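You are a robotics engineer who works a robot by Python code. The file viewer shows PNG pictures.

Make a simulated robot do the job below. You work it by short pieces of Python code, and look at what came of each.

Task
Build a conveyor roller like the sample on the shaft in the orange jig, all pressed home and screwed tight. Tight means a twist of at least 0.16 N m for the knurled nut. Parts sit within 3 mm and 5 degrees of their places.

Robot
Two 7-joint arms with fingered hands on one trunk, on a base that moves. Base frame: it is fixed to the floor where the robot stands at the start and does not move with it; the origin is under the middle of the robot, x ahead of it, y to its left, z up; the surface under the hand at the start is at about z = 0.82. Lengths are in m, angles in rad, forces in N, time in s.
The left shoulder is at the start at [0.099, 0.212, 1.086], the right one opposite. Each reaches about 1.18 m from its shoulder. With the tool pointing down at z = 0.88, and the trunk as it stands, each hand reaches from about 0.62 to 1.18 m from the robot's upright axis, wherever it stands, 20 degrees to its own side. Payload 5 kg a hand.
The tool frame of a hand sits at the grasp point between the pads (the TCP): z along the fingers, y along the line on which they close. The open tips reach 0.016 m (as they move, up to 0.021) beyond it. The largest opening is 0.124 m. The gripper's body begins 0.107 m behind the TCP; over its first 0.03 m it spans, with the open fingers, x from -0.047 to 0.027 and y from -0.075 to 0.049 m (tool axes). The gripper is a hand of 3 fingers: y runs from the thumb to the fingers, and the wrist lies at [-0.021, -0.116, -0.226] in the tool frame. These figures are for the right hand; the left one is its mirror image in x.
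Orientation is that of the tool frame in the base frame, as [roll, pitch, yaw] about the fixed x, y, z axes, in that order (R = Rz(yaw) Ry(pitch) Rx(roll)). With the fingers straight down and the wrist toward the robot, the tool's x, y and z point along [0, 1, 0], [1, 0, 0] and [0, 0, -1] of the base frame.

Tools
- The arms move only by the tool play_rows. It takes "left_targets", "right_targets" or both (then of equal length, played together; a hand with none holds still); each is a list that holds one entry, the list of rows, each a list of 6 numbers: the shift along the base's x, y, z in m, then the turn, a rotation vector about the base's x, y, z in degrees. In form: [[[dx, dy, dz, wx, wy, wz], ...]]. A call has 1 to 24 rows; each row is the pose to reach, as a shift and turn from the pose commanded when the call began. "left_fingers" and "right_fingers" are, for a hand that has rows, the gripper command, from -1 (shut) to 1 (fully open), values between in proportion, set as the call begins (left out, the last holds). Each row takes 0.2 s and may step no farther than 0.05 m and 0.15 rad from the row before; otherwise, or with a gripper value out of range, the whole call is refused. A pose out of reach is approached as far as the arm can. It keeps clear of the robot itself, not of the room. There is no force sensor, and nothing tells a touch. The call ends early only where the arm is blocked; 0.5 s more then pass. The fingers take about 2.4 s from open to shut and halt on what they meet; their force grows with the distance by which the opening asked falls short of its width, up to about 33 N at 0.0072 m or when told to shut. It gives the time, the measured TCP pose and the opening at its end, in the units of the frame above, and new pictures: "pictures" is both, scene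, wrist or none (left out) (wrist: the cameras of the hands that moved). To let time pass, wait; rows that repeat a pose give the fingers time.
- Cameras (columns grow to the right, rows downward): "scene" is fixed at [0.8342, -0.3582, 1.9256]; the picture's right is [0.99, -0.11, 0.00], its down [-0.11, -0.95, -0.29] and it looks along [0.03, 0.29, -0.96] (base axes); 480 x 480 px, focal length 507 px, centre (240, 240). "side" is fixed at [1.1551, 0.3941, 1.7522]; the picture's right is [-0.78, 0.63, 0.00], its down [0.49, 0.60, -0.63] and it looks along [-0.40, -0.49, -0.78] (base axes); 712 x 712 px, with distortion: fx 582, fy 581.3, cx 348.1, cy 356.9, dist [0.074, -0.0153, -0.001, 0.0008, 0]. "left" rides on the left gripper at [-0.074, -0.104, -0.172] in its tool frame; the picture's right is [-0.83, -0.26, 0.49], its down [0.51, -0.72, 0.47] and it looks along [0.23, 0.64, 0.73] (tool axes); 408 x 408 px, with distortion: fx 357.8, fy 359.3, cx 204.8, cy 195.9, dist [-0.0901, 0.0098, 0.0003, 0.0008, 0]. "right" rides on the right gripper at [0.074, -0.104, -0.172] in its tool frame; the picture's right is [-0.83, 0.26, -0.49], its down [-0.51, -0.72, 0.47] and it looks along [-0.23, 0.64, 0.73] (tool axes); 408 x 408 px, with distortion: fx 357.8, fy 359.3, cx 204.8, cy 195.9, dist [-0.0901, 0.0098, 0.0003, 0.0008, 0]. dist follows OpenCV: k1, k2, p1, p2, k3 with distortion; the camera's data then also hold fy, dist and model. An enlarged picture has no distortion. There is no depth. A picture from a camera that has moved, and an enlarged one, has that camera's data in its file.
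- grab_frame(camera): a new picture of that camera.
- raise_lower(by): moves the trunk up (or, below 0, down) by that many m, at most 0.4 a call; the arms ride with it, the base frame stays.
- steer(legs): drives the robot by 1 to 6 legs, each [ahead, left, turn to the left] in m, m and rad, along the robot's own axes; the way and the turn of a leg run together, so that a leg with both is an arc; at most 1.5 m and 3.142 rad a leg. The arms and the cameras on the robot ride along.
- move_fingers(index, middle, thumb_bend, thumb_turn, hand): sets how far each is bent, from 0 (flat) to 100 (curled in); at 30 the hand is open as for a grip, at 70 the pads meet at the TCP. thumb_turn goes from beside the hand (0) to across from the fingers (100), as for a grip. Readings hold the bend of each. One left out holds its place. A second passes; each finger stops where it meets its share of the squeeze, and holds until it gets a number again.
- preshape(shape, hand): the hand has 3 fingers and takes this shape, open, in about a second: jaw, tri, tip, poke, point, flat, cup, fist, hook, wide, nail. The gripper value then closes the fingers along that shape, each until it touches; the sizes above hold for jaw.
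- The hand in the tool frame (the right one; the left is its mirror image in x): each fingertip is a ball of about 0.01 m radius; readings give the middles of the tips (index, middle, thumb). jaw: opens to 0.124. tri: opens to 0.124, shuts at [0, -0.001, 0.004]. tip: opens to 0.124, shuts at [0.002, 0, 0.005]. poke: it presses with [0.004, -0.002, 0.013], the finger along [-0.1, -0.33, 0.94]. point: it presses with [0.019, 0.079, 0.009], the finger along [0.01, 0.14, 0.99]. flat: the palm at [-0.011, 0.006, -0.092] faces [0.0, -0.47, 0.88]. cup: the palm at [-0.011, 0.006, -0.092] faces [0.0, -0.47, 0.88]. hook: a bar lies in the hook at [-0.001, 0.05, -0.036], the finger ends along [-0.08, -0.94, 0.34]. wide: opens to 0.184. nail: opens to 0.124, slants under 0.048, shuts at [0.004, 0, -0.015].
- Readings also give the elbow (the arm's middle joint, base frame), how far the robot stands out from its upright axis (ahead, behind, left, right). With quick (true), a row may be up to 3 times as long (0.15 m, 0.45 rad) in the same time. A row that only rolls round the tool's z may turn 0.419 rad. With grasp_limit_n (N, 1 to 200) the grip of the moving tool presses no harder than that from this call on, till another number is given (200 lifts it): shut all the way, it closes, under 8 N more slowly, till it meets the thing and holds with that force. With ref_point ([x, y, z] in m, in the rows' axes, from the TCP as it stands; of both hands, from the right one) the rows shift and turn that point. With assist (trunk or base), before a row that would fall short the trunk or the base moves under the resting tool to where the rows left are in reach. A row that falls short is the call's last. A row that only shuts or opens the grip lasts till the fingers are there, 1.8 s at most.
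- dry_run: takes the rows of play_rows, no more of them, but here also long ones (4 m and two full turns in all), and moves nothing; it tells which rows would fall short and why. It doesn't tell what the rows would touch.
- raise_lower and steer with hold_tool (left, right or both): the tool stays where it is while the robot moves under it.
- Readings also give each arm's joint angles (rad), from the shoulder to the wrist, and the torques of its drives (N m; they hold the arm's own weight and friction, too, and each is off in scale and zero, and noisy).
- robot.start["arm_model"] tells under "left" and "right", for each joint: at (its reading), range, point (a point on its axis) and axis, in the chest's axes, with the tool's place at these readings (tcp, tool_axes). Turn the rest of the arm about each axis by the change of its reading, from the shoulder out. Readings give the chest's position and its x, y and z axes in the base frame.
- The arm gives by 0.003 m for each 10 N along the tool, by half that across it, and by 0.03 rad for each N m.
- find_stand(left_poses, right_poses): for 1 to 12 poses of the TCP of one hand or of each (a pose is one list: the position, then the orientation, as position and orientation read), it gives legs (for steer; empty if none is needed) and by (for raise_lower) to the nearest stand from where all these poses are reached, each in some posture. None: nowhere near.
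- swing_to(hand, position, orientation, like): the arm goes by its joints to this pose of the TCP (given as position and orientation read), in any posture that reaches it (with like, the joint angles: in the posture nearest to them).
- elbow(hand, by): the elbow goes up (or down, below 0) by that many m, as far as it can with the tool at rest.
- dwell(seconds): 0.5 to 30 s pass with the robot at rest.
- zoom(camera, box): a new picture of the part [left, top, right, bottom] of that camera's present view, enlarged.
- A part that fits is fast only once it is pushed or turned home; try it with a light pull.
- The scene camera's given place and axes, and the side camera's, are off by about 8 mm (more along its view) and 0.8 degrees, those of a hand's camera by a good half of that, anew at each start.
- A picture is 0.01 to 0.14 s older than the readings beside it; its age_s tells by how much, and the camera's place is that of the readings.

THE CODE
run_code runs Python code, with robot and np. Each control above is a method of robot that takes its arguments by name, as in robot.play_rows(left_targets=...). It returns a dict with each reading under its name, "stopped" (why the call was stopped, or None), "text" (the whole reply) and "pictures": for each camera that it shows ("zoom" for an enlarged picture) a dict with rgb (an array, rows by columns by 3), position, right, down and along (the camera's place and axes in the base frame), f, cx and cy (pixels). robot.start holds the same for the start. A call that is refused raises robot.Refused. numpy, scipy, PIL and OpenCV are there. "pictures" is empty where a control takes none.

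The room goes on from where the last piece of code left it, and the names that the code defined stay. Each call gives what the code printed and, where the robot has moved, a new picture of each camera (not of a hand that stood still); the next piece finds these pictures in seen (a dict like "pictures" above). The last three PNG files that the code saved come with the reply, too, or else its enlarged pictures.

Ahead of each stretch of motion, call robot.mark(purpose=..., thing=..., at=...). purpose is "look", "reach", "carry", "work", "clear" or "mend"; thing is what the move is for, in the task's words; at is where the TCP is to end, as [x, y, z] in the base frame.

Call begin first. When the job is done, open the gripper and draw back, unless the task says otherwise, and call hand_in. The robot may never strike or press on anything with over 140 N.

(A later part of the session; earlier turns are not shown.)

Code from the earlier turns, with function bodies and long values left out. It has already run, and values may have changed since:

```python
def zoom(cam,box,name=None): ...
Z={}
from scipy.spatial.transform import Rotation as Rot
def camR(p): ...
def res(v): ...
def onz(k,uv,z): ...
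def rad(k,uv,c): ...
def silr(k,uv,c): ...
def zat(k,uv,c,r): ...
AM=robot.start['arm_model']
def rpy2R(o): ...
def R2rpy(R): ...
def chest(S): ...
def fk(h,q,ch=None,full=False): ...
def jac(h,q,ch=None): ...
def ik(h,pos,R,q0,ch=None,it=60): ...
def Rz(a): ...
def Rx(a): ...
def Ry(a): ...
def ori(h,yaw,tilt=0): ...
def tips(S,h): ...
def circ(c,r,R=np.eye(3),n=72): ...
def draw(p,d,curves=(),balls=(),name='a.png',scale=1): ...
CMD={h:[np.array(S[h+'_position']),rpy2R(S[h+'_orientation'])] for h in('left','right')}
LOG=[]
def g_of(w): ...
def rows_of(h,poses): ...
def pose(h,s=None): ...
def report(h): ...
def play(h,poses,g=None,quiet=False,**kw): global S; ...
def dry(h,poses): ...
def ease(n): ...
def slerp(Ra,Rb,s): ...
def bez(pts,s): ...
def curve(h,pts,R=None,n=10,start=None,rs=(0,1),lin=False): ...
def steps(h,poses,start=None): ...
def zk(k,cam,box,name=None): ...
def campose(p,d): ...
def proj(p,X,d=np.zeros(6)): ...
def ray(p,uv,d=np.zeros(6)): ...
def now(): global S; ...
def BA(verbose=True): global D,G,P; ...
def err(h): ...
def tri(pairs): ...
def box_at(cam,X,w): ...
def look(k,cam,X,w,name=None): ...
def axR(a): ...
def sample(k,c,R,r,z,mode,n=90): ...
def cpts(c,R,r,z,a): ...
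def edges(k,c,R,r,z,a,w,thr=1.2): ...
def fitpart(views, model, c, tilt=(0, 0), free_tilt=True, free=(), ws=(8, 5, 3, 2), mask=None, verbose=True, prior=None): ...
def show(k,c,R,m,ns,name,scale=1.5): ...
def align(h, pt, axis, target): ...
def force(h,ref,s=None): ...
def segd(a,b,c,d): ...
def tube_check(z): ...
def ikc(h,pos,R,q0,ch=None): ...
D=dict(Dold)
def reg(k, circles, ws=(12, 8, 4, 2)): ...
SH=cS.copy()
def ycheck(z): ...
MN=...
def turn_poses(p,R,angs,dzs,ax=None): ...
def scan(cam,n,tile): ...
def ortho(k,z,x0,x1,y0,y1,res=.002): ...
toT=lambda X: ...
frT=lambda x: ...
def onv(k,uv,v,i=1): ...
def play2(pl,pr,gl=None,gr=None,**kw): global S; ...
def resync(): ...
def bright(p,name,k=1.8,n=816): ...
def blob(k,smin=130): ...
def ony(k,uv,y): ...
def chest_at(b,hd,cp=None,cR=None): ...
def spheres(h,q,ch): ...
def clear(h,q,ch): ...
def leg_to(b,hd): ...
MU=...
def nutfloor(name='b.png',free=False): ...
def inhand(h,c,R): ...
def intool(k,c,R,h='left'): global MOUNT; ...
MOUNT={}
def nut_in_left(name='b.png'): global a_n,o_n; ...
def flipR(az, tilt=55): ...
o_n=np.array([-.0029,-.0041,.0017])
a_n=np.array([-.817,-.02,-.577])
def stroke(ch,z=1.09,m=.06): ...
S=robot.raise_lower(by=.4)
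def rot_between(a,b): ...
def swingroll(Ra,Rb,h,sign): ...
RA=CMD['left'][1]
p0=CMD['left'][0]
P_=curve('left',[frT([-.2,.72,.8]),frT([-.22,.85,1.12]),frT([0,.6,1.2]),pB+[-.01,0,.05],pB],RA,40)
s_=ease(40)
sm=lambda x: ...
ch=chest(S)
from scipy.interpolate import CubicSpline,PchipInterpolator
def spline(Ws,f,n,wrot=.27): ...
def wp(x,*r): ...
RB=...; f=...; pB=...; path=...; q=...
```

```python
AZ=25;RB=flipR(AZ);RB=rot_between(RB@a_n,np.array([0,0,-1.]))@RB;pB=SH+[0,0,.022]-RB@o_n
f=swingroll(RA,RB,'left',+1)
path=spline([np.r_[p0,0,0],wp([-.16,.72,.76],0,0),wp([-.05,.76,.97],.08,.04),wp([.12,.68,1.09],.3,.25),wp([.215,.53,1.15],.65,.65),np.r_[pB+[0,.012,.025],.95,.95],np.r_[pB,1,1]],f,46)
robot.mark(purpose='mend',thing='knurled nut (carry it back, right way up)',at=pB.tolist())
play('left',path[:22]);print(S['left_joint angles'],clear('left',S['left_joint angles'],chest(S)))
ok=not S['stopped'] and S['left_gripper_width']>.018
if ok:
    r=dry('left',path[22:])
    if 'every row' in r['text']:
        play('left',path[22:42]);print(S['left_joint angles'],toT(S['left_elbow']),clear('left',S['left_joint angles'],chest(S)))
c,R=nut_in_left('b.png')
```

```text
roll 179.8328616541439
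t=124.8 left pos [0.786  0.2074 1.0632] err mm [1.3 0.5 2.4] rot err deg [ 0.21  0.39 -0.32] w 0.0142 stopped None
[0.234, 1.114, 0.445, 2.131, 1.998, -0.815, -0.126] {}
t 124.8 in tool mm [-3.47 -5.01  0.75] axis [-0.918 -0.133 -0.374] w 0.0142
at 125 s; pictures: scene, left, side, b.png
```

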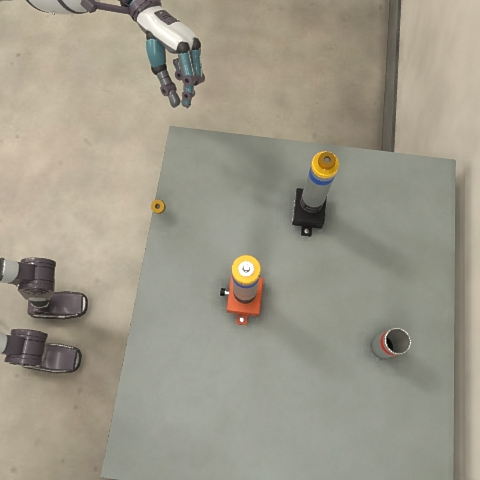

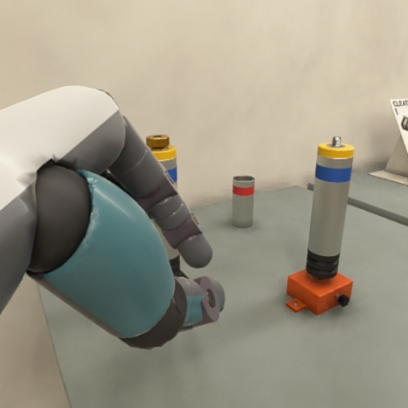

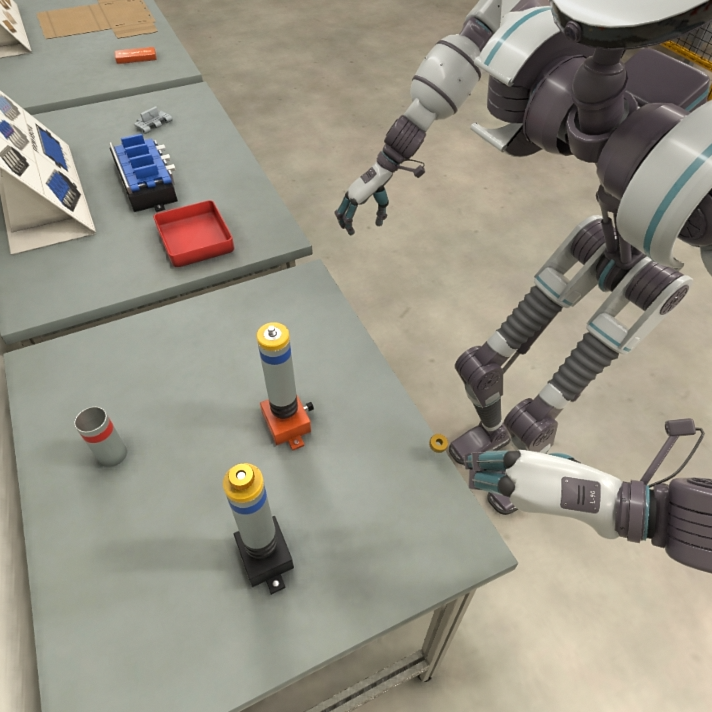

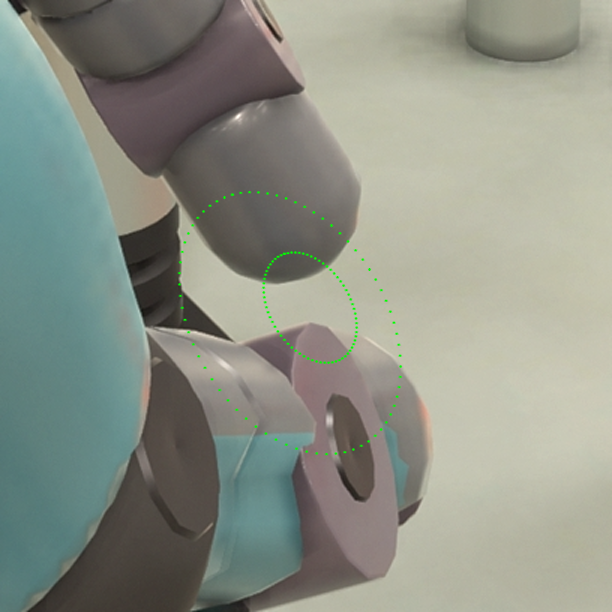

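```python
scan('side',712,178);scan('scene',480,160)
zk('h1','scene',[118,166,198,246],'a.png');zk('h2','side',[380,383,498,501],'b.png')
```

```text
side [([131.0, 2.0], 39), ([110.0, 5.0], 45), ([142.0, 21.0], 47), ([120.0, 25.0], 47), ([92.0, 33.0], 17), ([88.0, 33.0], 16), ([141.0, 34.0], 15), ([81.0, 35.0], 17), ([136.0, 35.0], 17), ([77.0, 35.0], 16), ([132.0, 36.0], 14), ([128.0, 37.0], 13), ([51.0, 40.0], 17), ([711.0, 2.0], 49), ([709.0, 6.0], 82), ([711.0, 8.0], 14), ([710.0, 10.0], 17), ([590.0, 30.0], 14), ([592.0, 30.0], 57), ([687.0, 58.0], 7590), ([709.0, 93.0], 1430), ([350.0, 318.0], 1943), ([273.0, 338.0], 8261), ([243.0, 484.0], 17302)]
scene [([317.0, 157.0], 322), ([328.0, 156.0], 1001), ([316.0, 167.0], 1002), ([246.0, 270.0], 4005), ([329.0, 168.0], 2592), ([132.0, 366.0], 1019)]
at 127 s; pictures: a.png, b.png
```

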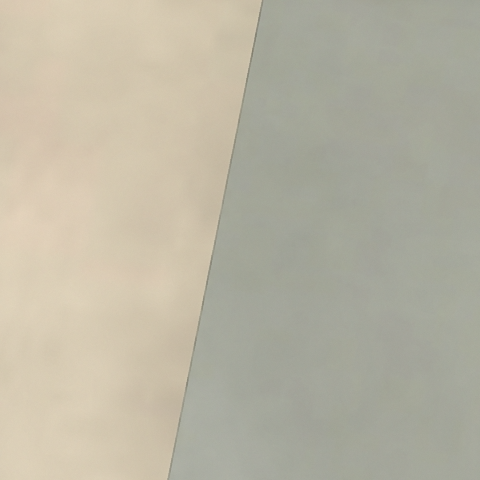

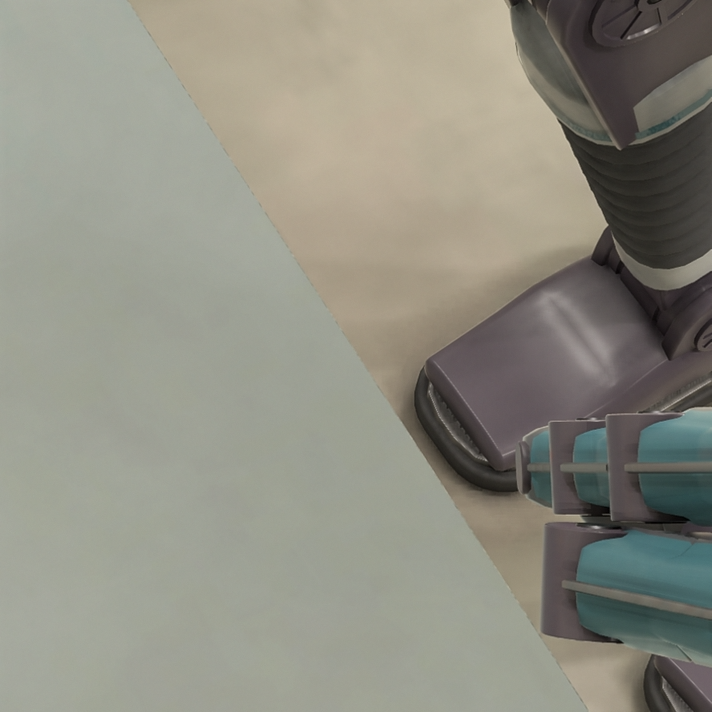

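```python
zk('h1','scene',[92,326,172,406],'a.png');zk('h2','side',[305,273,395,363],'b.png')
print(blob('h1'),blob('h2'))
x=tri([('h1',blob('h1')),('h2',blob('h2'))]);print(toT(x))
```

```text
(np.float64(242.0), np.float64(237.5)) (np.float64(358.0), np.float64(361.0))
tri [ 0.6196 -0.2709  0.8344] miss mm [np.float64(0.33), np.float64(0.33)]
[0.0166 0.2143 0.8344]
at 127 s; pictures: a.png, b.png
```

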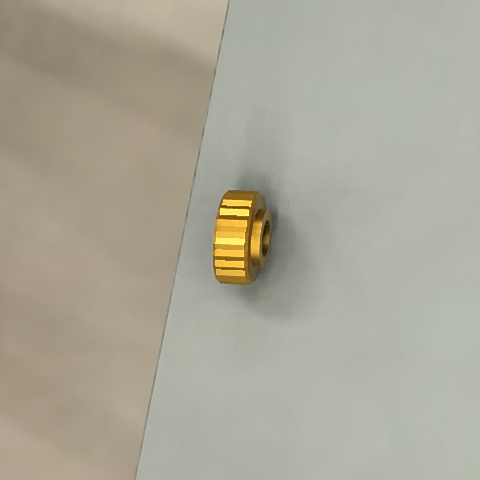

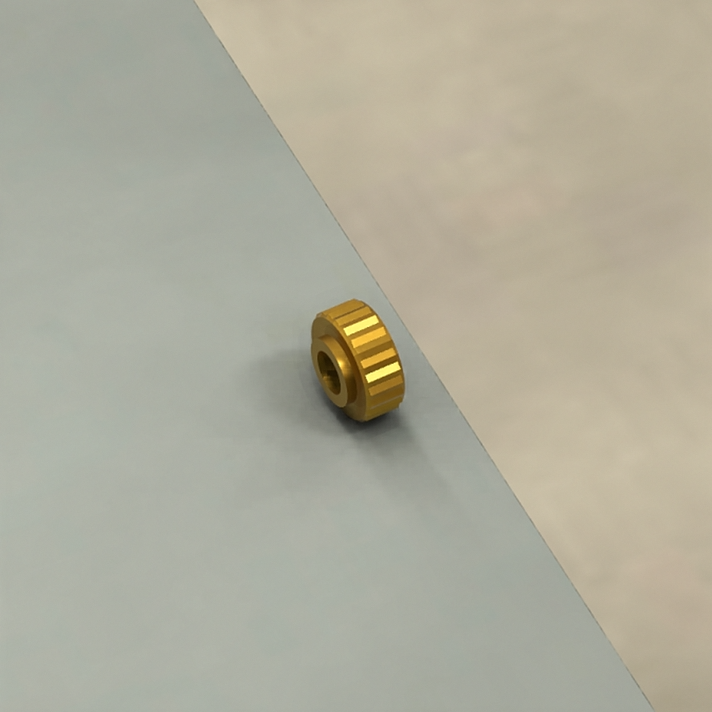

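```python
Z['fscene']=robot.grab_frame(camera='scene')['pictures']['scene'];Z['fside']=robot.grab_frame(camera='side')['pictures']['side']
xf=tri([('fscene',(157.5,206)),('fside',(438.5,442))])
p,Rm=pose('left');print('hand',p,'flight',xf-p);print('in tool',Rm.T@(xf-p),'nut axis (boss)',Rm@a_n,'forward',Rm@np.array([-.58,0,.814]),'y',Rm[:,1])
print(S['left_fingertips'],S['left_bend'])
MU2=dict(MU);MU2['back']=[.015,-.015,'front']
c0=tri([('h1',(267,238)),('h2',(328,373))])
def tilt_of(a):
    rv=np.cross([0,0,1.],a);return (rv/max(np.linalg.norm(rv),1e-9)*np.arccos(np.clip(a[2],-1,1)))[:2]
cE,RE,_=fitpart({'h1':['hole','boss'],'h2':['hole','boss','face']},MU2,c0,tilt=tilt_of(Rz(-10)@[1.,0,0]),ws=(5,3,2))
show('h1',cE,RE,MU2,list(MU2),'a.png',2);show('h2',cE,RE,MU2,list(MU2),'b.png',1.5)
print(toT(cE-.009*RE[:,2]),np.degrees(np.arctan2(RE[1,2],RE[0,2])))
```

```text
tri [0.6961 0.0733 0.854 ] miss mm [np.float64(0.23), np.float64(0.23)]
hand [0.786  0.2074 1.0632] flight [-0.0899 -0.1341 -0.2092]
in tool [-0.0183 -0.1137  0.2378] nut axis (boss) [-0.6904 -0.198   0.6958] forward [-0.3246 -0.9109 -0.2529] y [ 0.7825 -0.4092  0.4693]
[[-0.0033, 0.0131, 0.0054], [0.0118, -0.0045, -0.0616], [0.0, -0.0193, 0.0031]] [67.0, 96.0, 64.0, 100.0]
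tri [ 0.6286 -0.2722  0.8348] miss mm [np.float64(0.04), np.float64(0.04)]
c [ 0.6281 -0.2725  0.8345] axis [ 0.9887 -0.15   -0.0027] n 384 med 0.22 sd [0.0001 0.0001 0.0001 0.0048 0.0033] {}
[0.0162 0.214  0.8345] -8.625053202161922
at 127 s; pictures: a.png, b.png
```

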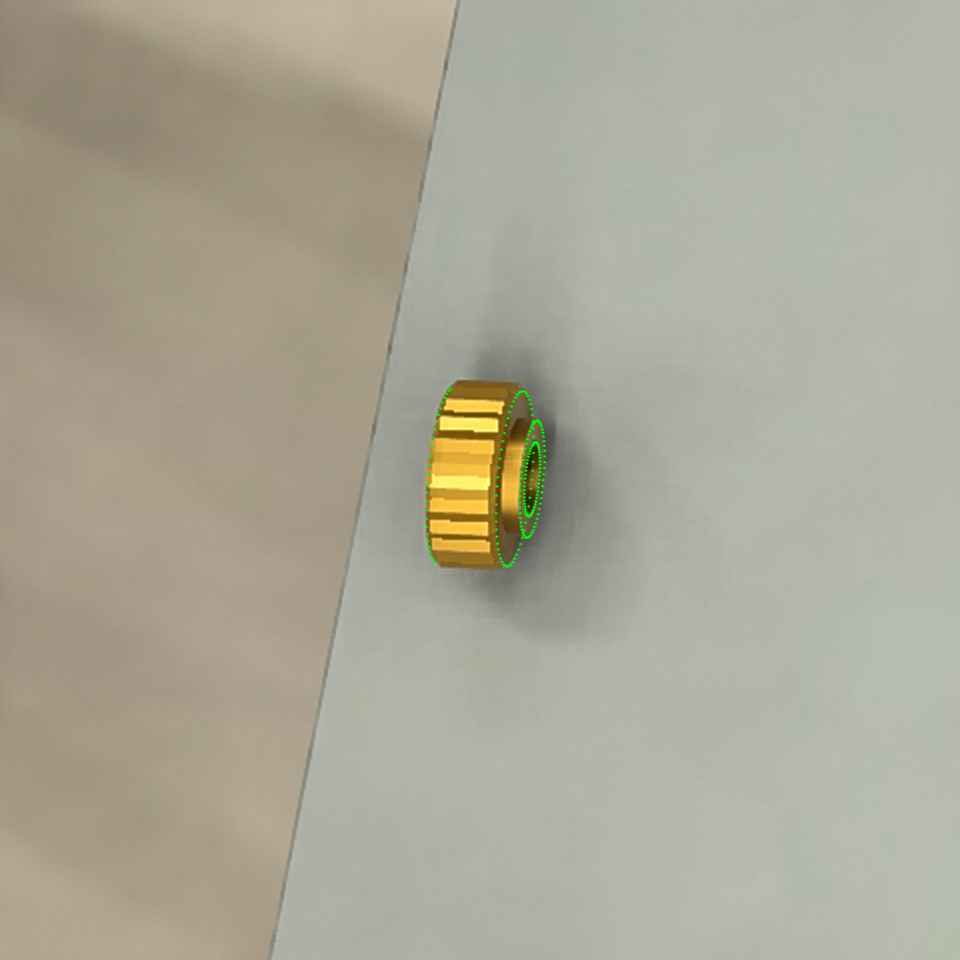

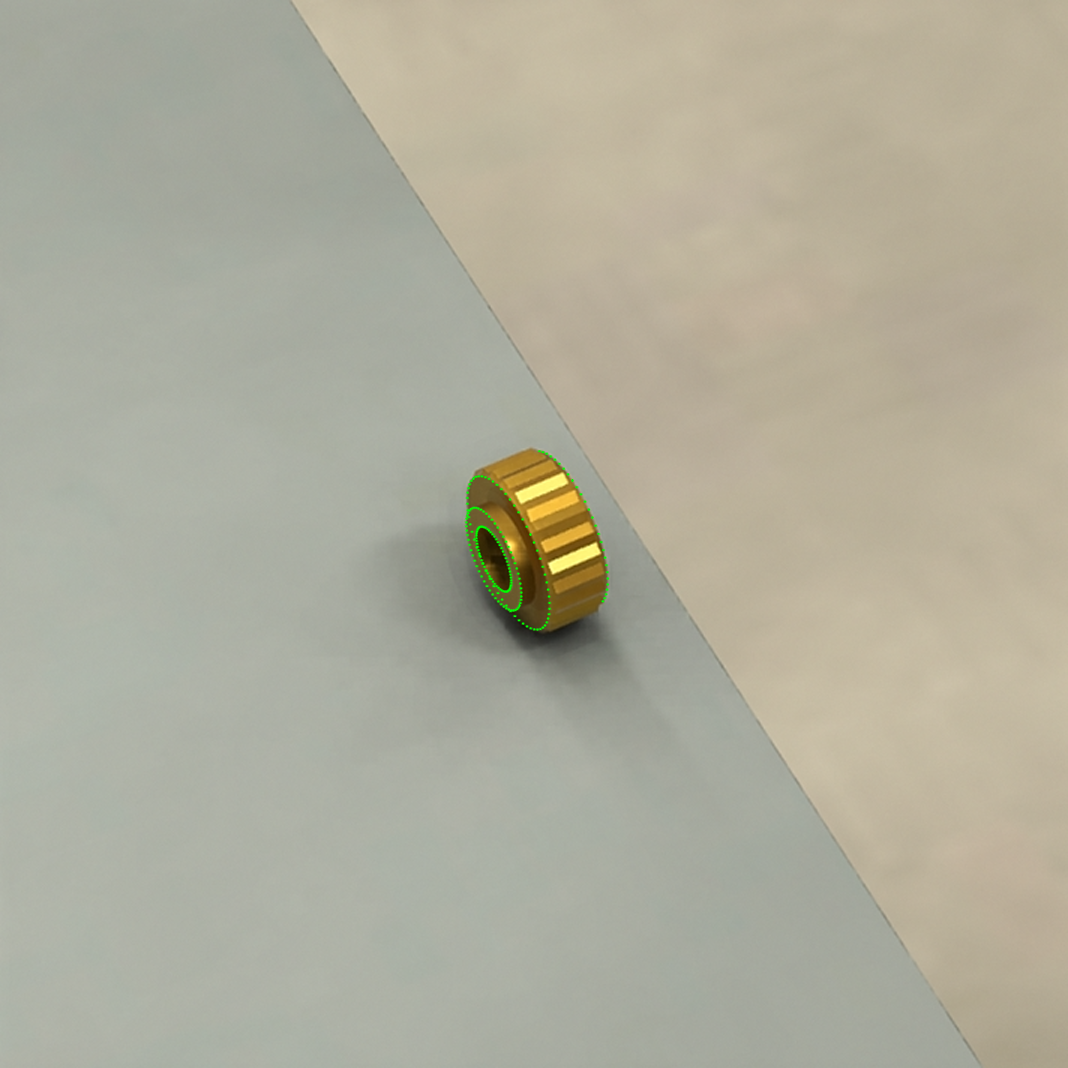

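```python
azE=np.degrees(np.arctan2(RE[1,2],RE[0,2]));zE=Rz(azE)@[1.,0,0];RG=np.array([[0,0,1.],np.cross(zE,[0,0,1.]),zE]).T;print(RG,np.linalg.det(RG))
mE=cE-.009*zE
gE=mE-RG@np.array([.0015,-.003,.0045]);pre=gE-.05*zE+[0,0,.006]
ch=chest(S);RA=CMD['right'][1];p0=CMD['right'][0]
for q0 in([.6,.5,0,2.2,-2,1.2,-1],[1.,1.,-.8,2.2,-2.2,1.2,-1],S['right_joint angles']):
    q=np.array(q0,float)
    for it in range(3):q,e=ikc('right',gE,RG,q,ch)
    print(q.round(2),round(e,4),toT(fk('right',q,ch,True)[2][3]).round(2),clear('right',q,ch))
f=swingroll(RA,RG,'right',0)
path=spline([np.r_[p0,0,0],wp([-.17,-.05,.76],.3,.3),wp([-.12,.13,.82],.75,.75),np.r_[pre-.025*zE+[0,0,.002],.98,.98],np.r_[pre,1,1]],f,24);steps('right',path)
q=np.array(S['right_joint angles'])
for i,(p_,R_) in enumerate(path[1::2]):
    q,e=ikc('right',p_,R_,q,ch);print(toT(p_).round(2),q.round(1),round(e,4),toT(fk('right',q,ch,True)[2][3]).round(2),clear('right',q,ch))
RT=ori('right',-10,0)
r=dry('right',path[2::3]+[(gE,RG),(gE+[0,0,.05],RG),(gE+[.1,0,.15],slerp(RG,RT,.4)),(gE+[.18,.04,.28],slerp(RG,RT,.8)),(SH+[0,0,.02],RT)]+turn_poses(SH+[0,0,.01],RT,-np.linspace(30,280,10),[0]*10))
```

```text
[[ 0.     -0.15    0.9887]
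 [ 0.     -0.9887 -0.15  ]
 [ 1.      0.      0.    ]] 1.0
[-0.23 -0.4  -0.19  2.22 -2.12 -0.56 -3.  ] 0.0047 [-0.66  0.29  0.87] {'hand': (0.064, 'top'), 'index': (0.019, 'top'), 'thumb': (0.015, 'top')}
[ 2.23 -0.22 -2.57  2.32 -1.8   2.01  1.9 ] 0.1122 [0.07 0.29 1.25] {'hand': (0.089, 'top'), 'index': (0.065, 'top'), 'thumb': (0.058, 'top')}
[ 0.73  0.73 -1.39  2.21 -1.22 -2.01 -3.  ] 0.0389 [-0.26 -0.16  0.85] {'hand': (0.056, 'top'), 'index': (-0.0, 'top'), 'thumb': (0.01, 'top')}
roll 104.01182536495755
max step 0.0291 0.10762423462695134
[-0.22 -0.18  0.72] [ 2.   2.4 -2.4  2.4 -2.8  0.4 -2.3] 0.0 [-0.69 -0.23  1.2 ] {}
[-0.2  -0.13  0.73] [ 2.2  2.6 -2.5  2.4 -2.9  0.5 -2.2] 0.003 [-0.73 -0.19  1.14] {}
[-0.18 -0.08  0.75] [ 2.3  2.6 -2.5  2.5 -2.9  0.6 -2.1] 0.0377 [-0.73 -0.19  1.12] {}
[-0.17 -0.04  0.76] [ 2.3  2.6 -2.5  2.5 -2.9  0.6 -1.9] 0.0764 [-0.72 -0.19  1.09] {'index': (0.083, 'ntop')}
[-0.15  0.01  0.78] [ 2.4  2.6 -2.6  2.5 -2.9  0.5 -1.8] 0.1154 [-0.72 -0.19  1.08] {'index': (0.068, 'ntop')}
[-0.14  0.05  0.79] [ 2.4  2.6 -2.6  2.5 -2.9  0.5 -1.6] 0.1553 [-0.72 -0.19  1.08] {'index': (0.059, 'ntop')}
[-0.13  0.09  0.81] [ 2.4  2.6 -2.6  2.5 -2.9  0.4 -1.5] 0.1961 [-0.71 -0.19  1.07] {'index': (0.055, 'ntop')}
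[-0.12  0.13  0.82] [ 2.4  2.6 -2.6  2.5 -2.9  0.3 -1.3] 0.2385 [-0.71 -0.19  1.07] {'index': (0.057, 'ntop')}
[-0.11  0.17  0.83] [ 2.4  2.6 -2.6  2.5 -2.9  0.2 -1.2] 0.279 [-0.71 -0.19  1.06] {'index': (0.065, 'ntop')}
[-0.08  0.2   0.84] [ 2.4  2.6 -2.6  2.5 -2.9  0.2 -1.1] 0.3106 [-0.7  -0.19  1.05] {'index': (0.076, 'ntop')}
[-0.05  0.21  0.84] [ 2.5  2.6 -2.6  2.5 -2.9  0.2 -1.1] 0.3219 [-0.69 -0.18  1.02] {'index': (0.085, 'ntop')}
[-0.04  0.21  0.84] [ 2.5  2.6 -2.6  2.5 -2.9  0.2 -1. ] 0.3236 [-0.69 -0.18  1.01] {'index': (0.088, 'ntop')}
right hand would fall short: row 2, 3, 4, 5, 6, 7, 8, 9, 10, 11, 12, 13, 14, 15, 16, 17, 18, 19, 20, 21, 22, 23 (row 2: joint 2, 5 at its end (1 is at the shoulder); short by 0.056 m and 0.209 rad; another posture of the arm reaches the last pose; with assist the robot looks for a place from which the rows are in reach)
right fingertips at the last pose, as now bent (base frame): [[0.878, -0.108, 1.089], [0.9, -0.115, 1.09], [0.856, -0.191, 1.09]]
at 127 s; pictures: scene, left, side
```

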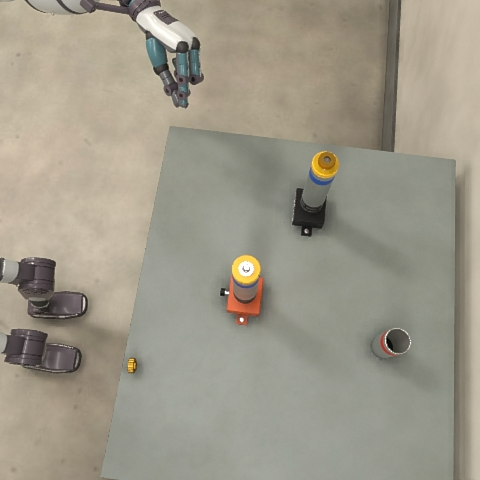

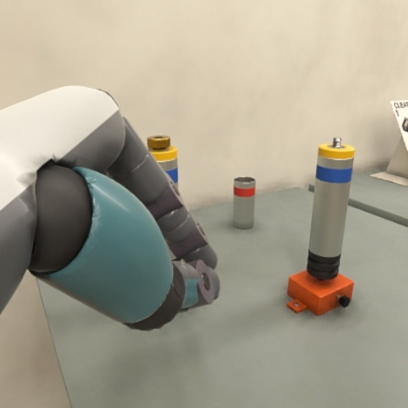

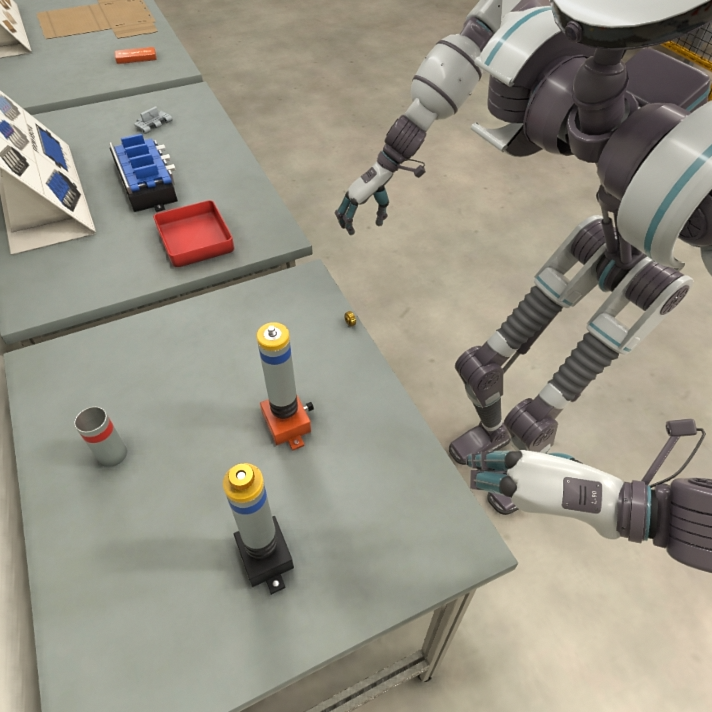

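```python
rng=np.random.default_rng(0)
def sols(h,p,R,ch,n=25):
    lo,hi=np.array(AM[h]['range']).T;out=[]
    for i in range(n):
        q,e=ik(h,p,R,lo+(hi-lo)*(.1+.8*rng.random(7)),ch,80)
        if e<.001:
            q,e=ikc(h,p,R,q,ch);q,e=ikc(h,p,R,q,ch)
            if e<.001 and all(np.abs(q-o).max()>.7 for o in out):out.append(q)
    return out
def marg(h,q):
    lo,hi=np.array(AM[h]['range']).T;return float(np.minimum(q-lo,hi-q).min())
yv=np.cross(zE,[0,0,1.])
for h in('right','left'):
  for sg in(1,-1):
    for th in(0,30,60):
        z=np.cos(np.radians(th))*zE-np.sin(np.radians(th))*np.array([0,0,1.]);y=sg*yv;R=np.array([np.cross(y,z),y,z]).T
        for q in sols(h,mE,R,ch,14):
            if marg(h,q)>.05:print(h,'y right' if sg>0 else 'y left',th,q.round(1),round(marg(h,q),2),'elbow',toT(fk(h,q,ch,True)[2][3]).round(2),min([v[0] for k,v in clear(h,q,ch).items() if k in('upper','fore','bulb','wrist','cam')]+[.09]))
for yaw in(20,-10,-40,-70):
    for q in sols('right',mE+.025*zE,ori('right',yaw),ch,14):print('topdown',yaw,q.round(1),round(marg('right',q),2),toT(fk('right',q,ch,True)[2][3]).round(2))
```

```text
right y right 0 [ 0.3  0.5 -0.9  2.2  1.7  1.6 -0.2] 0.28 elbow [-0.44 -0.07  0.78] 0.09
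right y right 30 [ 0.  -0.1 -0.5  2.4 -1.2 -1.3  2.2] 0.08 elbow [-0.58  0.15  0.78] 0.09
right y right 30 [ 0.1  0.1 -0.5  2.4  1.9  1.4 -0.9] 0.08 elbow [-0.55  0.1   0.77] 0.09
right y left 0 [-0.1  0.7 -0.2  2.4  2.4 -0.   2.7] 0.12 elbow [-0.55 -0.19  0.9 ] 0.09
right y left 0 [ 0.4  1.2 -1.   2.4 -1.5 -0.6  0.5] 0.12 elbow [-0.33 -0.31  1.02] 0.09
right y left 0 [-0.   1.  -0.4  2.4  1.5  0.3 -2.6] 0.12 elbow [-0.45 -0.27  0.95] 0.09
right y left 0 [-0.1 -0.   0.2  2.4 -1.6  0.8  0.3] 0.12 elbow [-0.64  0.1   0.81] 0.09
right y left 0 [ 1.4  1.2 -2.1  2.4 -1.5 -1.   0.6] 0.12 elbow [-0.2  -0.3   1.08] 0.09
right y left 0 [-0.1  0.7 -0.2  2.4 -0.3  0.  -0.9] 0.12 elbow [-0.54 -0.2   0.9 ] 0.09
right y left 0 [-0.2  0.   0.2  2.4  1.5 -0.7 -2.9] 0.12 elbow [-0.64  0.08  0.82] 0.09
left y right 0 [ 0.3  0.2 -0.9  2.2  2.5  0.4  2.2] 0.3 elbow [-0.52  0.62  0.75] 0.09
left y right 0 [ 0.7  0.4 -1.3  2.2 -1.  -0.8 -0.4] 0.3 elbow [-0.34  0.73  0.78] 0.09
left y right 0 [ 0.2  0.2 -0.8  2.2 -0.6 -0.3 -1.2] 0.3 elbow [-0.54  0.59  0.75] 0.09
left y right 0 [-0.1 -0.2 -0.5  2.2 -2.4  0.4  0.4] 0.19 elbow [-0.65  0.4   0.82] 0.09
left y right 0 [-0.  -0.1 -0.6  2.2  0.5 -0.3 -2.4] 0.3 elbow [-0.63  0.46  0.79] 0.09
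left y right 0 [ 1.6  0.3 -2.2  2.2  2.3  1.5 -2.9] 0.06 elbow [-0.04  0.7   0.97] 0.066
left y right 0 [ 1.6  0.3 -2.2  2.2 -0.9 -1.5  0.2] 0.3 elbow [-0.03  0.69  0.97] 0.065
left y right 30 [ 1.7  0.3 -2.   2.4 -0.2 -1.4  0.3] 0.16 elbow [-0.01  0.72  1.03] 0.09
left y right 30 [ 0.5  0.2 -0.9  2.4 -0.2 -1.1 -1. ] 0.16 elbow [-0.43  0.6   0.74] 0.09
code9:34: RuntimeWarning: divide by zero encountered in scalar divide
  dq*=min(1,.3/np.abs(dq).max());q=np.clip(q+dq,lo,hi)
left y right 60 [ 0.6  0.  -0.7  2.3  0.2 -1.6 -0.9] 0.2 elbow [-0.34  0.53  0.74] 0.09
left y right 60 [ 2.   0.4 -2.   2.3  0.4 -1.   0.6] 0.2 elbow [0.02 0.73 1.16] 0.09
left y right 60 [ 0.9  0.3 -1.   2.3 -2.8  1.5  2.6] 0.1 elbow [-0.23  0.66  0.79] 0.09
left y left 0 [ 0.4 -0.1 -1.1  1.7 -1.7 -1.7  2.9] 0.1 elbow [-0.43  0.45  0.75] 0.09
left y left 0 [ 0.4 -0.2 -1.1  1.7  1.4  1.7 -0.2] 0.24 elbow [-0.45  0.44  0.75] 0.09
left y left 30 [ 0.3 -0.3 -1.   1.9 -1.5 -1.7  2.4] 0.11 elbow [-0.47  0.37  0.77] 0.09
left y left 30 [ 0.3 -0.3 -1.   1.9  1.6  1.7 -0.7] 0.11 elbow [-0.47  0.37  0.77] 0.09
left y left 60 [ 2.2 -0.3 -2.1  1.9 -1.6  1.8  0.8] 0.13 elbow [0.04 0.43 1.26] 0.09
topdown 20 [ 1.   1.1 -0.9  2.5  0.7 -1.2  0.7] 0.04 [-0.2  -0.28  1.02]
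topdown 20 [-0.5  2.3  0.4  2.5  0.3 -0.7  1.7] 0.04 [-0.05 -0.2   1.36]
topdown 20 [ 0.5  0.1  0.   2.5  0.4 -1.8 -0.2] 0.04 [-0.34  0.07  0.74]
topdown 20 [ 1.9  1.2 -1.8  2.5  0.6 -1.   1.1] 0.04 [-0.14 -0.29  1.17]
topdown 20 [ 1.4  1.2 -1.3  2.5 -2.5  1.1 -2.2] 0.04 [-0.17 -0.29  1.09]
topdown -40 [-0.9  2.4  0.9  2.5  0.8 -1.6  2.5] 0.03 [ 0.02 -0.13  1.27]
topdown -40 [ 1.7  0.9 -1.7  2.5  0.6 -1.9  2.1] 0.03 [-0.04 -0.19  1.1 ]
topdown -40 [ 1.9  0.9 -1.8  2.5 -2.5  1.8 -0.9] 0.03 [-0.02 -0.18  1.14]
topdown -40 [-0.8  2.4  0.8  2.5 -2.4  1.6 -0.6] 0.03 [ 0.03 -0.12  1.28]
topdown -70 [-0.9  2.5  1.   2.4  1.1 -1.8  2.9] 0.05 [ 0.05 -0.09  1.25]
topdown -70 [ 0.5 -0.3 -0.3  2.4 -1.  -2.   0.7] 0.06 [-0.36  0.27  0.76]
topdown -70 [ 0.5 -0.3 -0.3  2.4  2.1  2.  -2.5] 0.04 [-0.36  0.27  0.76]
at 127 s; pictures: none, as the robot has not moved
```

```python
robot.mark(purpose='mend',thing='knurled nut (lay it flat, boss down)',at=(mE+.04*zE+[0,0,.02]).tolist())
S=robot.raise_lower(by=.1);LOG.append(S);resync();print(S['chest position'],S['chest axes'],S['right_joint angles'],toT(S['right_position']))
ch=chest(S);RA=CMD['right'][1];p0=CMD['right'][0];RT=ori('right',azE,0)
hovT=mE+.022*zE+[0,0,.06]
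fT=lambda s:slerp(RA,RT,s)
cands={'A':[np.r_[p0,0],wp([-.13,-.22,.93],.2),wp([.0,-.13,1.0],.5),wp([.07,.05,.98],.8),wp([.05,.19,.93],1),np.r_[hovT,1]],
       'B':[np.r_[p0,0],wp([-.13,-.27,.93],.2),wp([.05,-.2,1.02],.5),wp([.14,.02,1.0],.8),wp([.07,.19,.93],1),np.r_[hovT,1]]}
for k,W in cands.items():
    path=spline(W,fT,22);steps('right',path);print(k)
    r=dry('right',path+[(hovT-[0,0,.05],RT),(hovT+[.02,0,-.058],RT)])
print(stroke(ch))
```

```text
[0.1919, -0.0468, 1.3301] [[0.9413, -0.1298, -0.3117], [0.1366, 0.9906, 0.0001], [0.3088, -0.0427, 0.9502]] [1.792, 2.281, -2.379, 2.288, -2.875, 0.365, -2.19] [-0.2239 -0.1997  0.81  ]
max step 0.0407 0.01173298293438494
A
every row is in reach
right fingertips at the last pose, as now bent (base frame): [[0.704, -0.273, 0.832], [0.702, -0.297, 0.833], [0.618, -0.268, 0.833]]
max step 0.0497 0.01111951319475025
B
every row is in reach
right fingertips at the last pose, as now bent (base frame): [[0.704, -0.273, 0.832], [0.702, -0.297, 0.833], [0.618, -0.268, 0.833]]
([40, -300], array([ 2.2 ,  0.63, -2.02,  1.73, -1.18,  0.65,  2.87]))
at 128 s; pictures: scene, right, left, side
```

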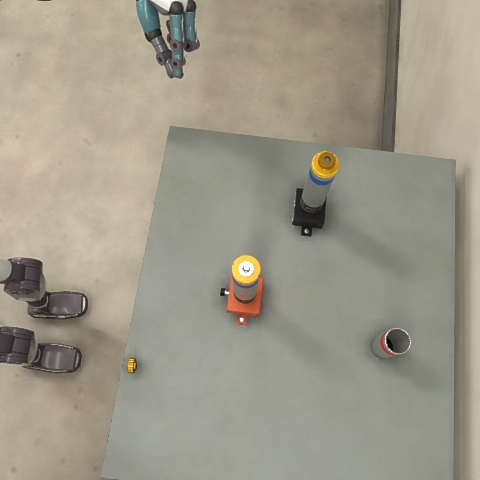

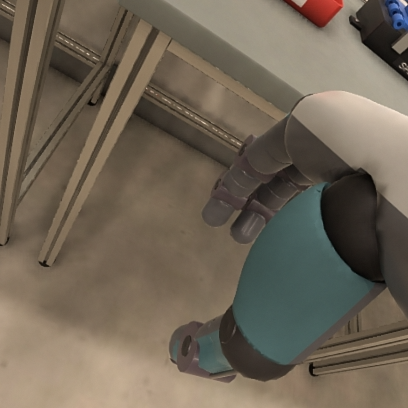

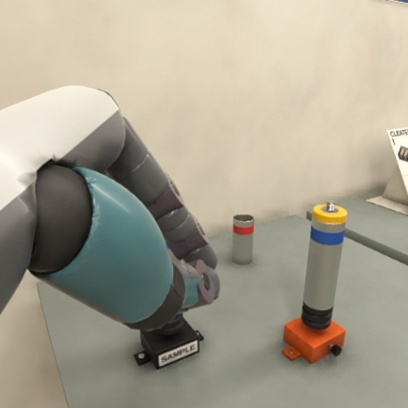

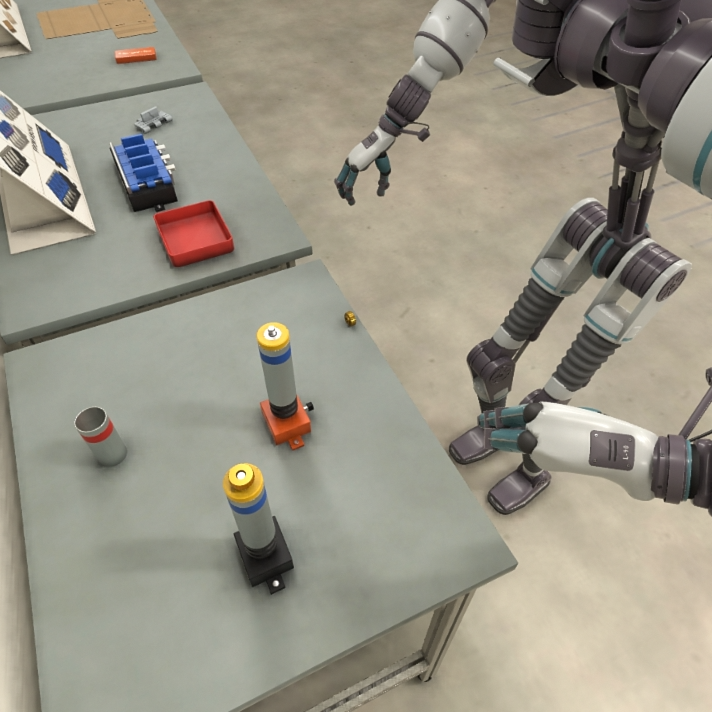

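```python
hovT=mE+.027*zE;hovT[2]=.885
W=cands['A'][:-1]+[np.r_[hovT,1]]
path=spline(W,fT,24);steps('right',path)
play('right',path,g=g_of(.078),grasp_limit_n=5)
print(S['right_joint angles'],toT(S['right_elbow']),S['right_fingertips'],S['chest position'])
p=look('h3','right',mE,150);draw(p,D['right'],[circ(cE-.015*zE,.015,RE),circ(cE-.015*zE,.0063,RE)],balls=tips(S,'right'),name='a.png',scale=1.5)
p=look('h4','side',mE+.02*zE+[0,0,.02],118);draw(p,D['side'],[circ(cE,.0063,RE)],balls=tips(S,'right'),name='b.png')
T=tips(S,'right');print('thumb from nut (along axis, across, up)',(T[2]-mE)@zE,(T[2]-mE)@yv,T[2][2]-.82)
```

```text
max step 0.037 0.01037954064973946
t=133.7 right pos [ 0.6469 -0.2747  0.885 ] err mm [1.  0.5 0. ] rot err deg [-0.07  0.28 -0.13] w 0.0764 stopped None
[1.356, 1.037, -1.574, 2.391, -2.745, 1.379, -1.641] [-0.1352 -0.2438  1.1798] [[0.0078, 0.0483, 0.005], [-0.0166, 0.0492, 0.0039], [-0.0002, -0.0504, 0.0042]] [0.1932, -0.048, 1.3262]
thumb from nut (along axis, across, up) -0.0225148455492699 -0.0005519508993721617 0.06103192115802225
at 134 s; pictures: scene, right, side, a.png, b.png
```

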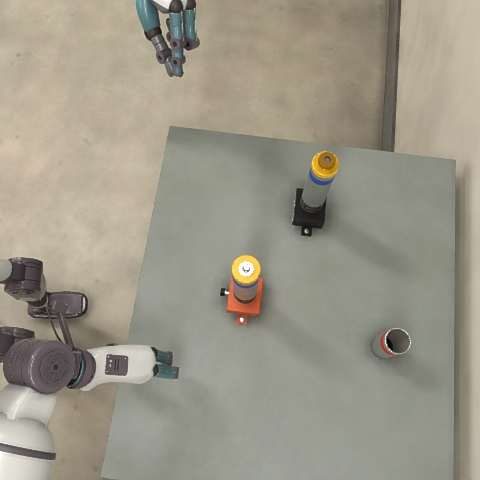

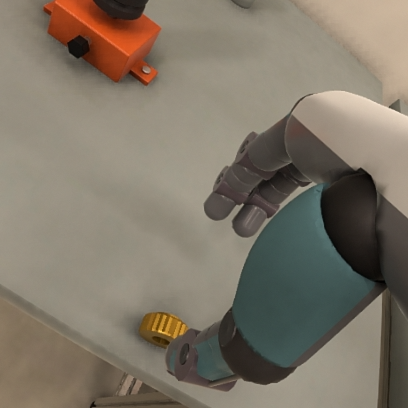

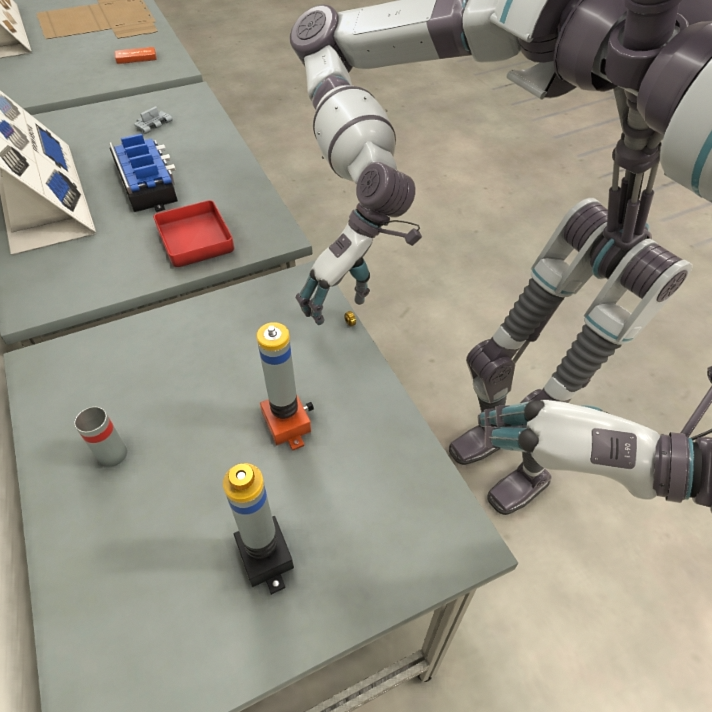

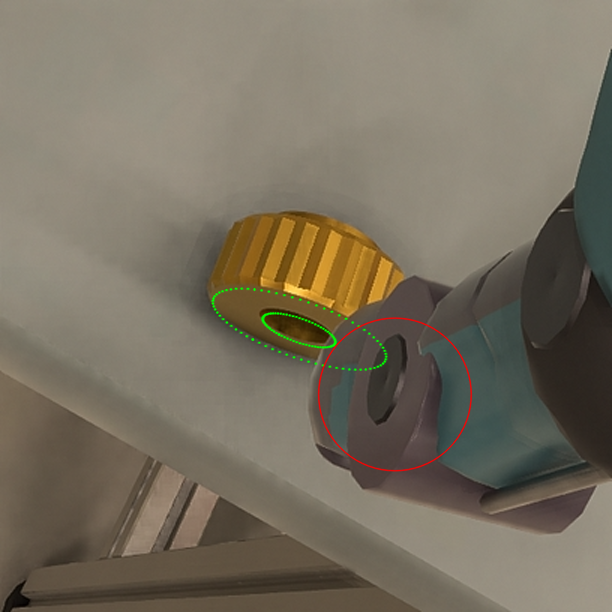

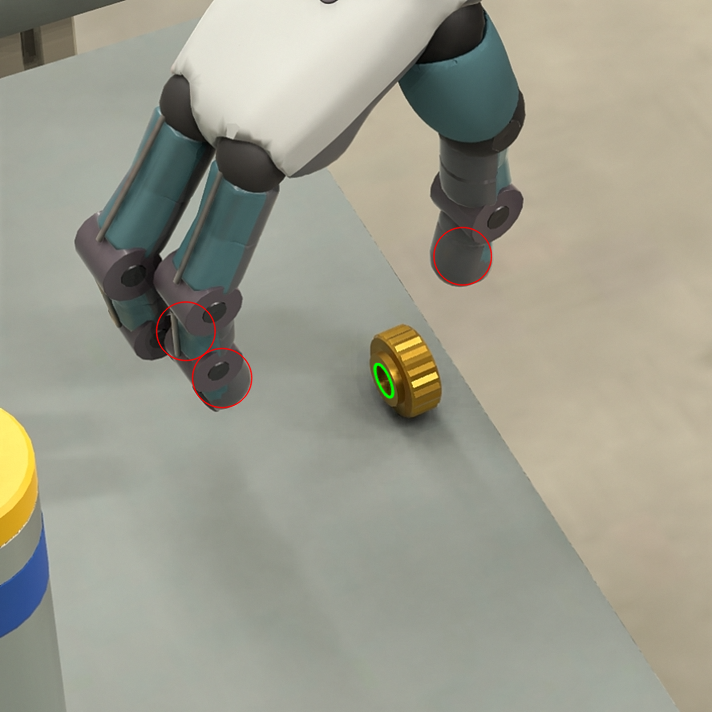

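```python
a=CMD['right'][0]
path=[(a+s*zE+[0,0,z],RT) for s,z in((0,-.008),(0,-.02),(.001,-.03),(.004,-.035),(.008,-.035),(.012,-.035),(.016,-.034),(.02,-.033),(.023,-.031))]
play('right',path+[path[-1]])
look('h3','right',mE+.025*zE,130,'a.png');look('h4','side',mE+.03*zE,100,'b.png')
```

```text
t=135.9 right pos [ 0.669  -0.2768  0.855 ] err mm [0.4 1.9 1. ] rot err deg [-0.07  0.28 -0.13] w 0.0764 stopped None
at 136 s; pictures: scene, right, side, a.png, b.png
```

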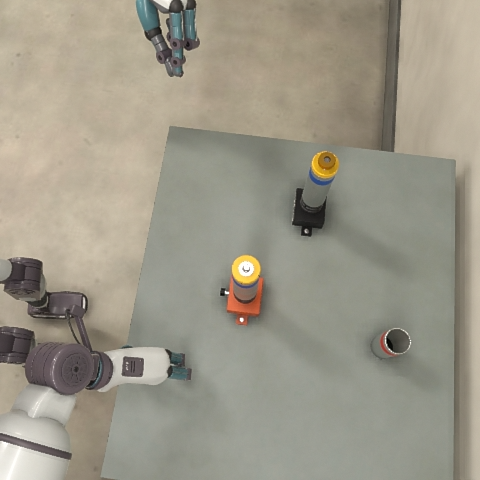

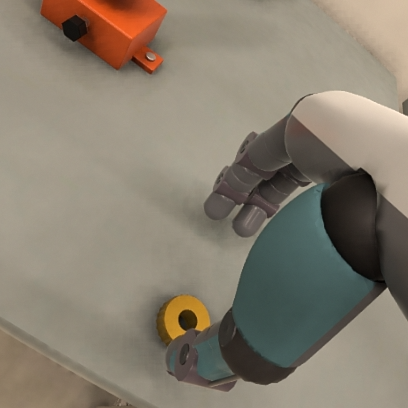

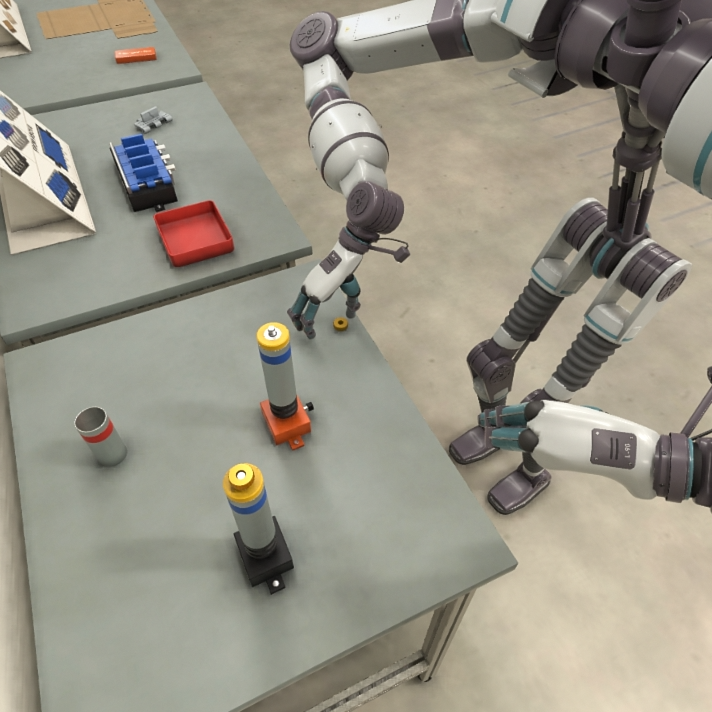

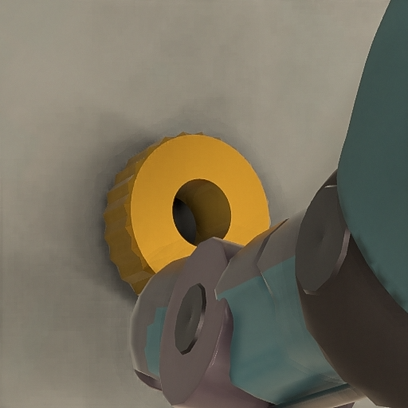

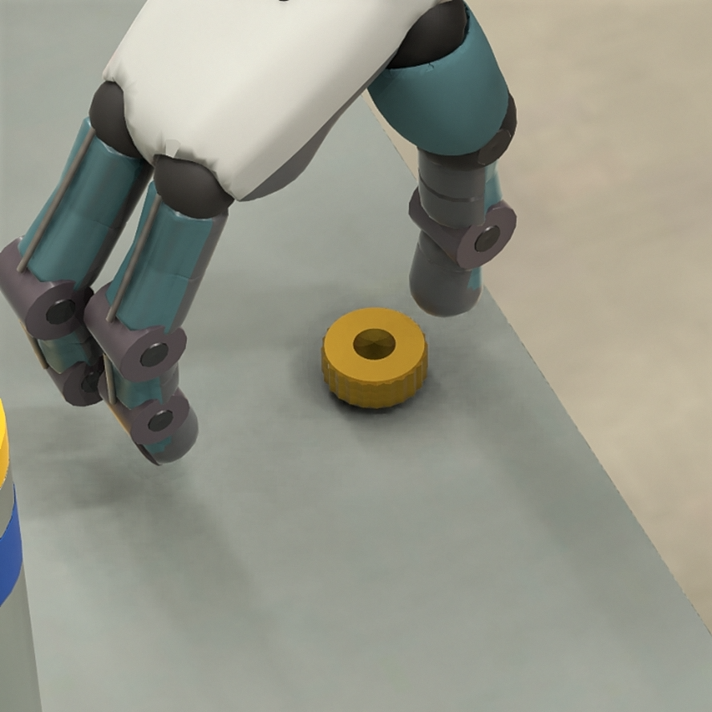

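```python
c0=onz('h4',(374,344),.8345)
cw,Rw,_=fitpart({'h3':list(MN)},MN,onz('h3',(201,211),.8345),ws=(6,3,2))
cn,R,_=fitpart({'h3':list(MN),'h4':list(MN)},MN,c0,free_tilt=False,ws=(6,3,2))
def handpose(k,h='right'):
    pic=Z[k];Rm=camR(pic)@MOUNT[h][1].T;return pic['position']-Rm@MOUNT[h][0],Rm
ph,Rh=handpose('h3');print('hand by camera',ph,'reading',pose('right')[0],'cmd',CMD['right'][0])
print('nut in tool',Rh.T@(cn-ph),Rh.T@(cw-ph),toT(cn))
gn=cn-RT@np.array([-.0025,-.002,0]);gn[2]=.8355
pn=SH+[0,0,.015+.008]-(cn-gn)
r=dry('right',[(gn,RT),(frT([.19,.28,.88]),RT),(frT([.21,.29,1.0]),RT),(frT([.22,.31,1.11]),RT),(pn,RT)]+turn_poses(pn-[0,0,.01],RT,-np.linspace(20,280,14),[0]*14))
r=dry('right',[(gn,RT),(frT([.19,.28,.88]),RT),(frT([.21,.29,1.0]),RT),(frT([.22,.31,1.11]),RT),(pn,RT)]+turn_poses(pn-[0,0,.01],RT,np.linspace(10,70,7),[0]*7))
```

```text
c [ 0.6416 -0.275   0.834 ] axis [-0.0042  0.0098  0.9999] n 159 med 0.06 sd [0.0002 0.0003 0.0007 0.0093 0.0091] {}
c [ 0.6415 -0.2749  0.8342] axis [0. 0. 1.] n 261 med 0.31 sd [0.     0.0001 0.0001 0.1    0.1   ] {}
hand by camera [ 0.6666 -0.2775  0.854 ] reading [ 0.669  -0.2768  0.855 ] cmd [ 0.6686 -0.2787  0.854 ]
nut in tool [-0.0012 -0.025   0.02  ] [-0.0013 -0.0249  0.0202] [0.0388 0.2155 0.8342]
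right hand would fall short: row 15, 16, 17, 18, 19 (row 15: joint 7 at its end (1 is at the shoulder); short by 0.0 m and 1.798 rad; another posture of the arm reaches the last pose; with assist the robot looks for a place from which the rows are in reach)
right fingertips at the last pose, as now bent (base frame): [[0.878, -0.098, 1.094], [0.901, -0.105, 1.095], [0.854, -0.194, 1.095]]
right hand would fall short: row 12 (row 12: joint 7 at its end (1 is at the shoulder); short by 0.001 m and 0.209 rad; another posture of the arm reaches the last pose; with assist the robot looks for a place from which the rows are in reach)
right fingertips at the last pose, as now bent (base frame): [[0.887, -0.1, 1.094], [0.908, -0.111, 1.095], [0.847, -0.19, 1.095]]
at 136 s; pictures: scene, side
```

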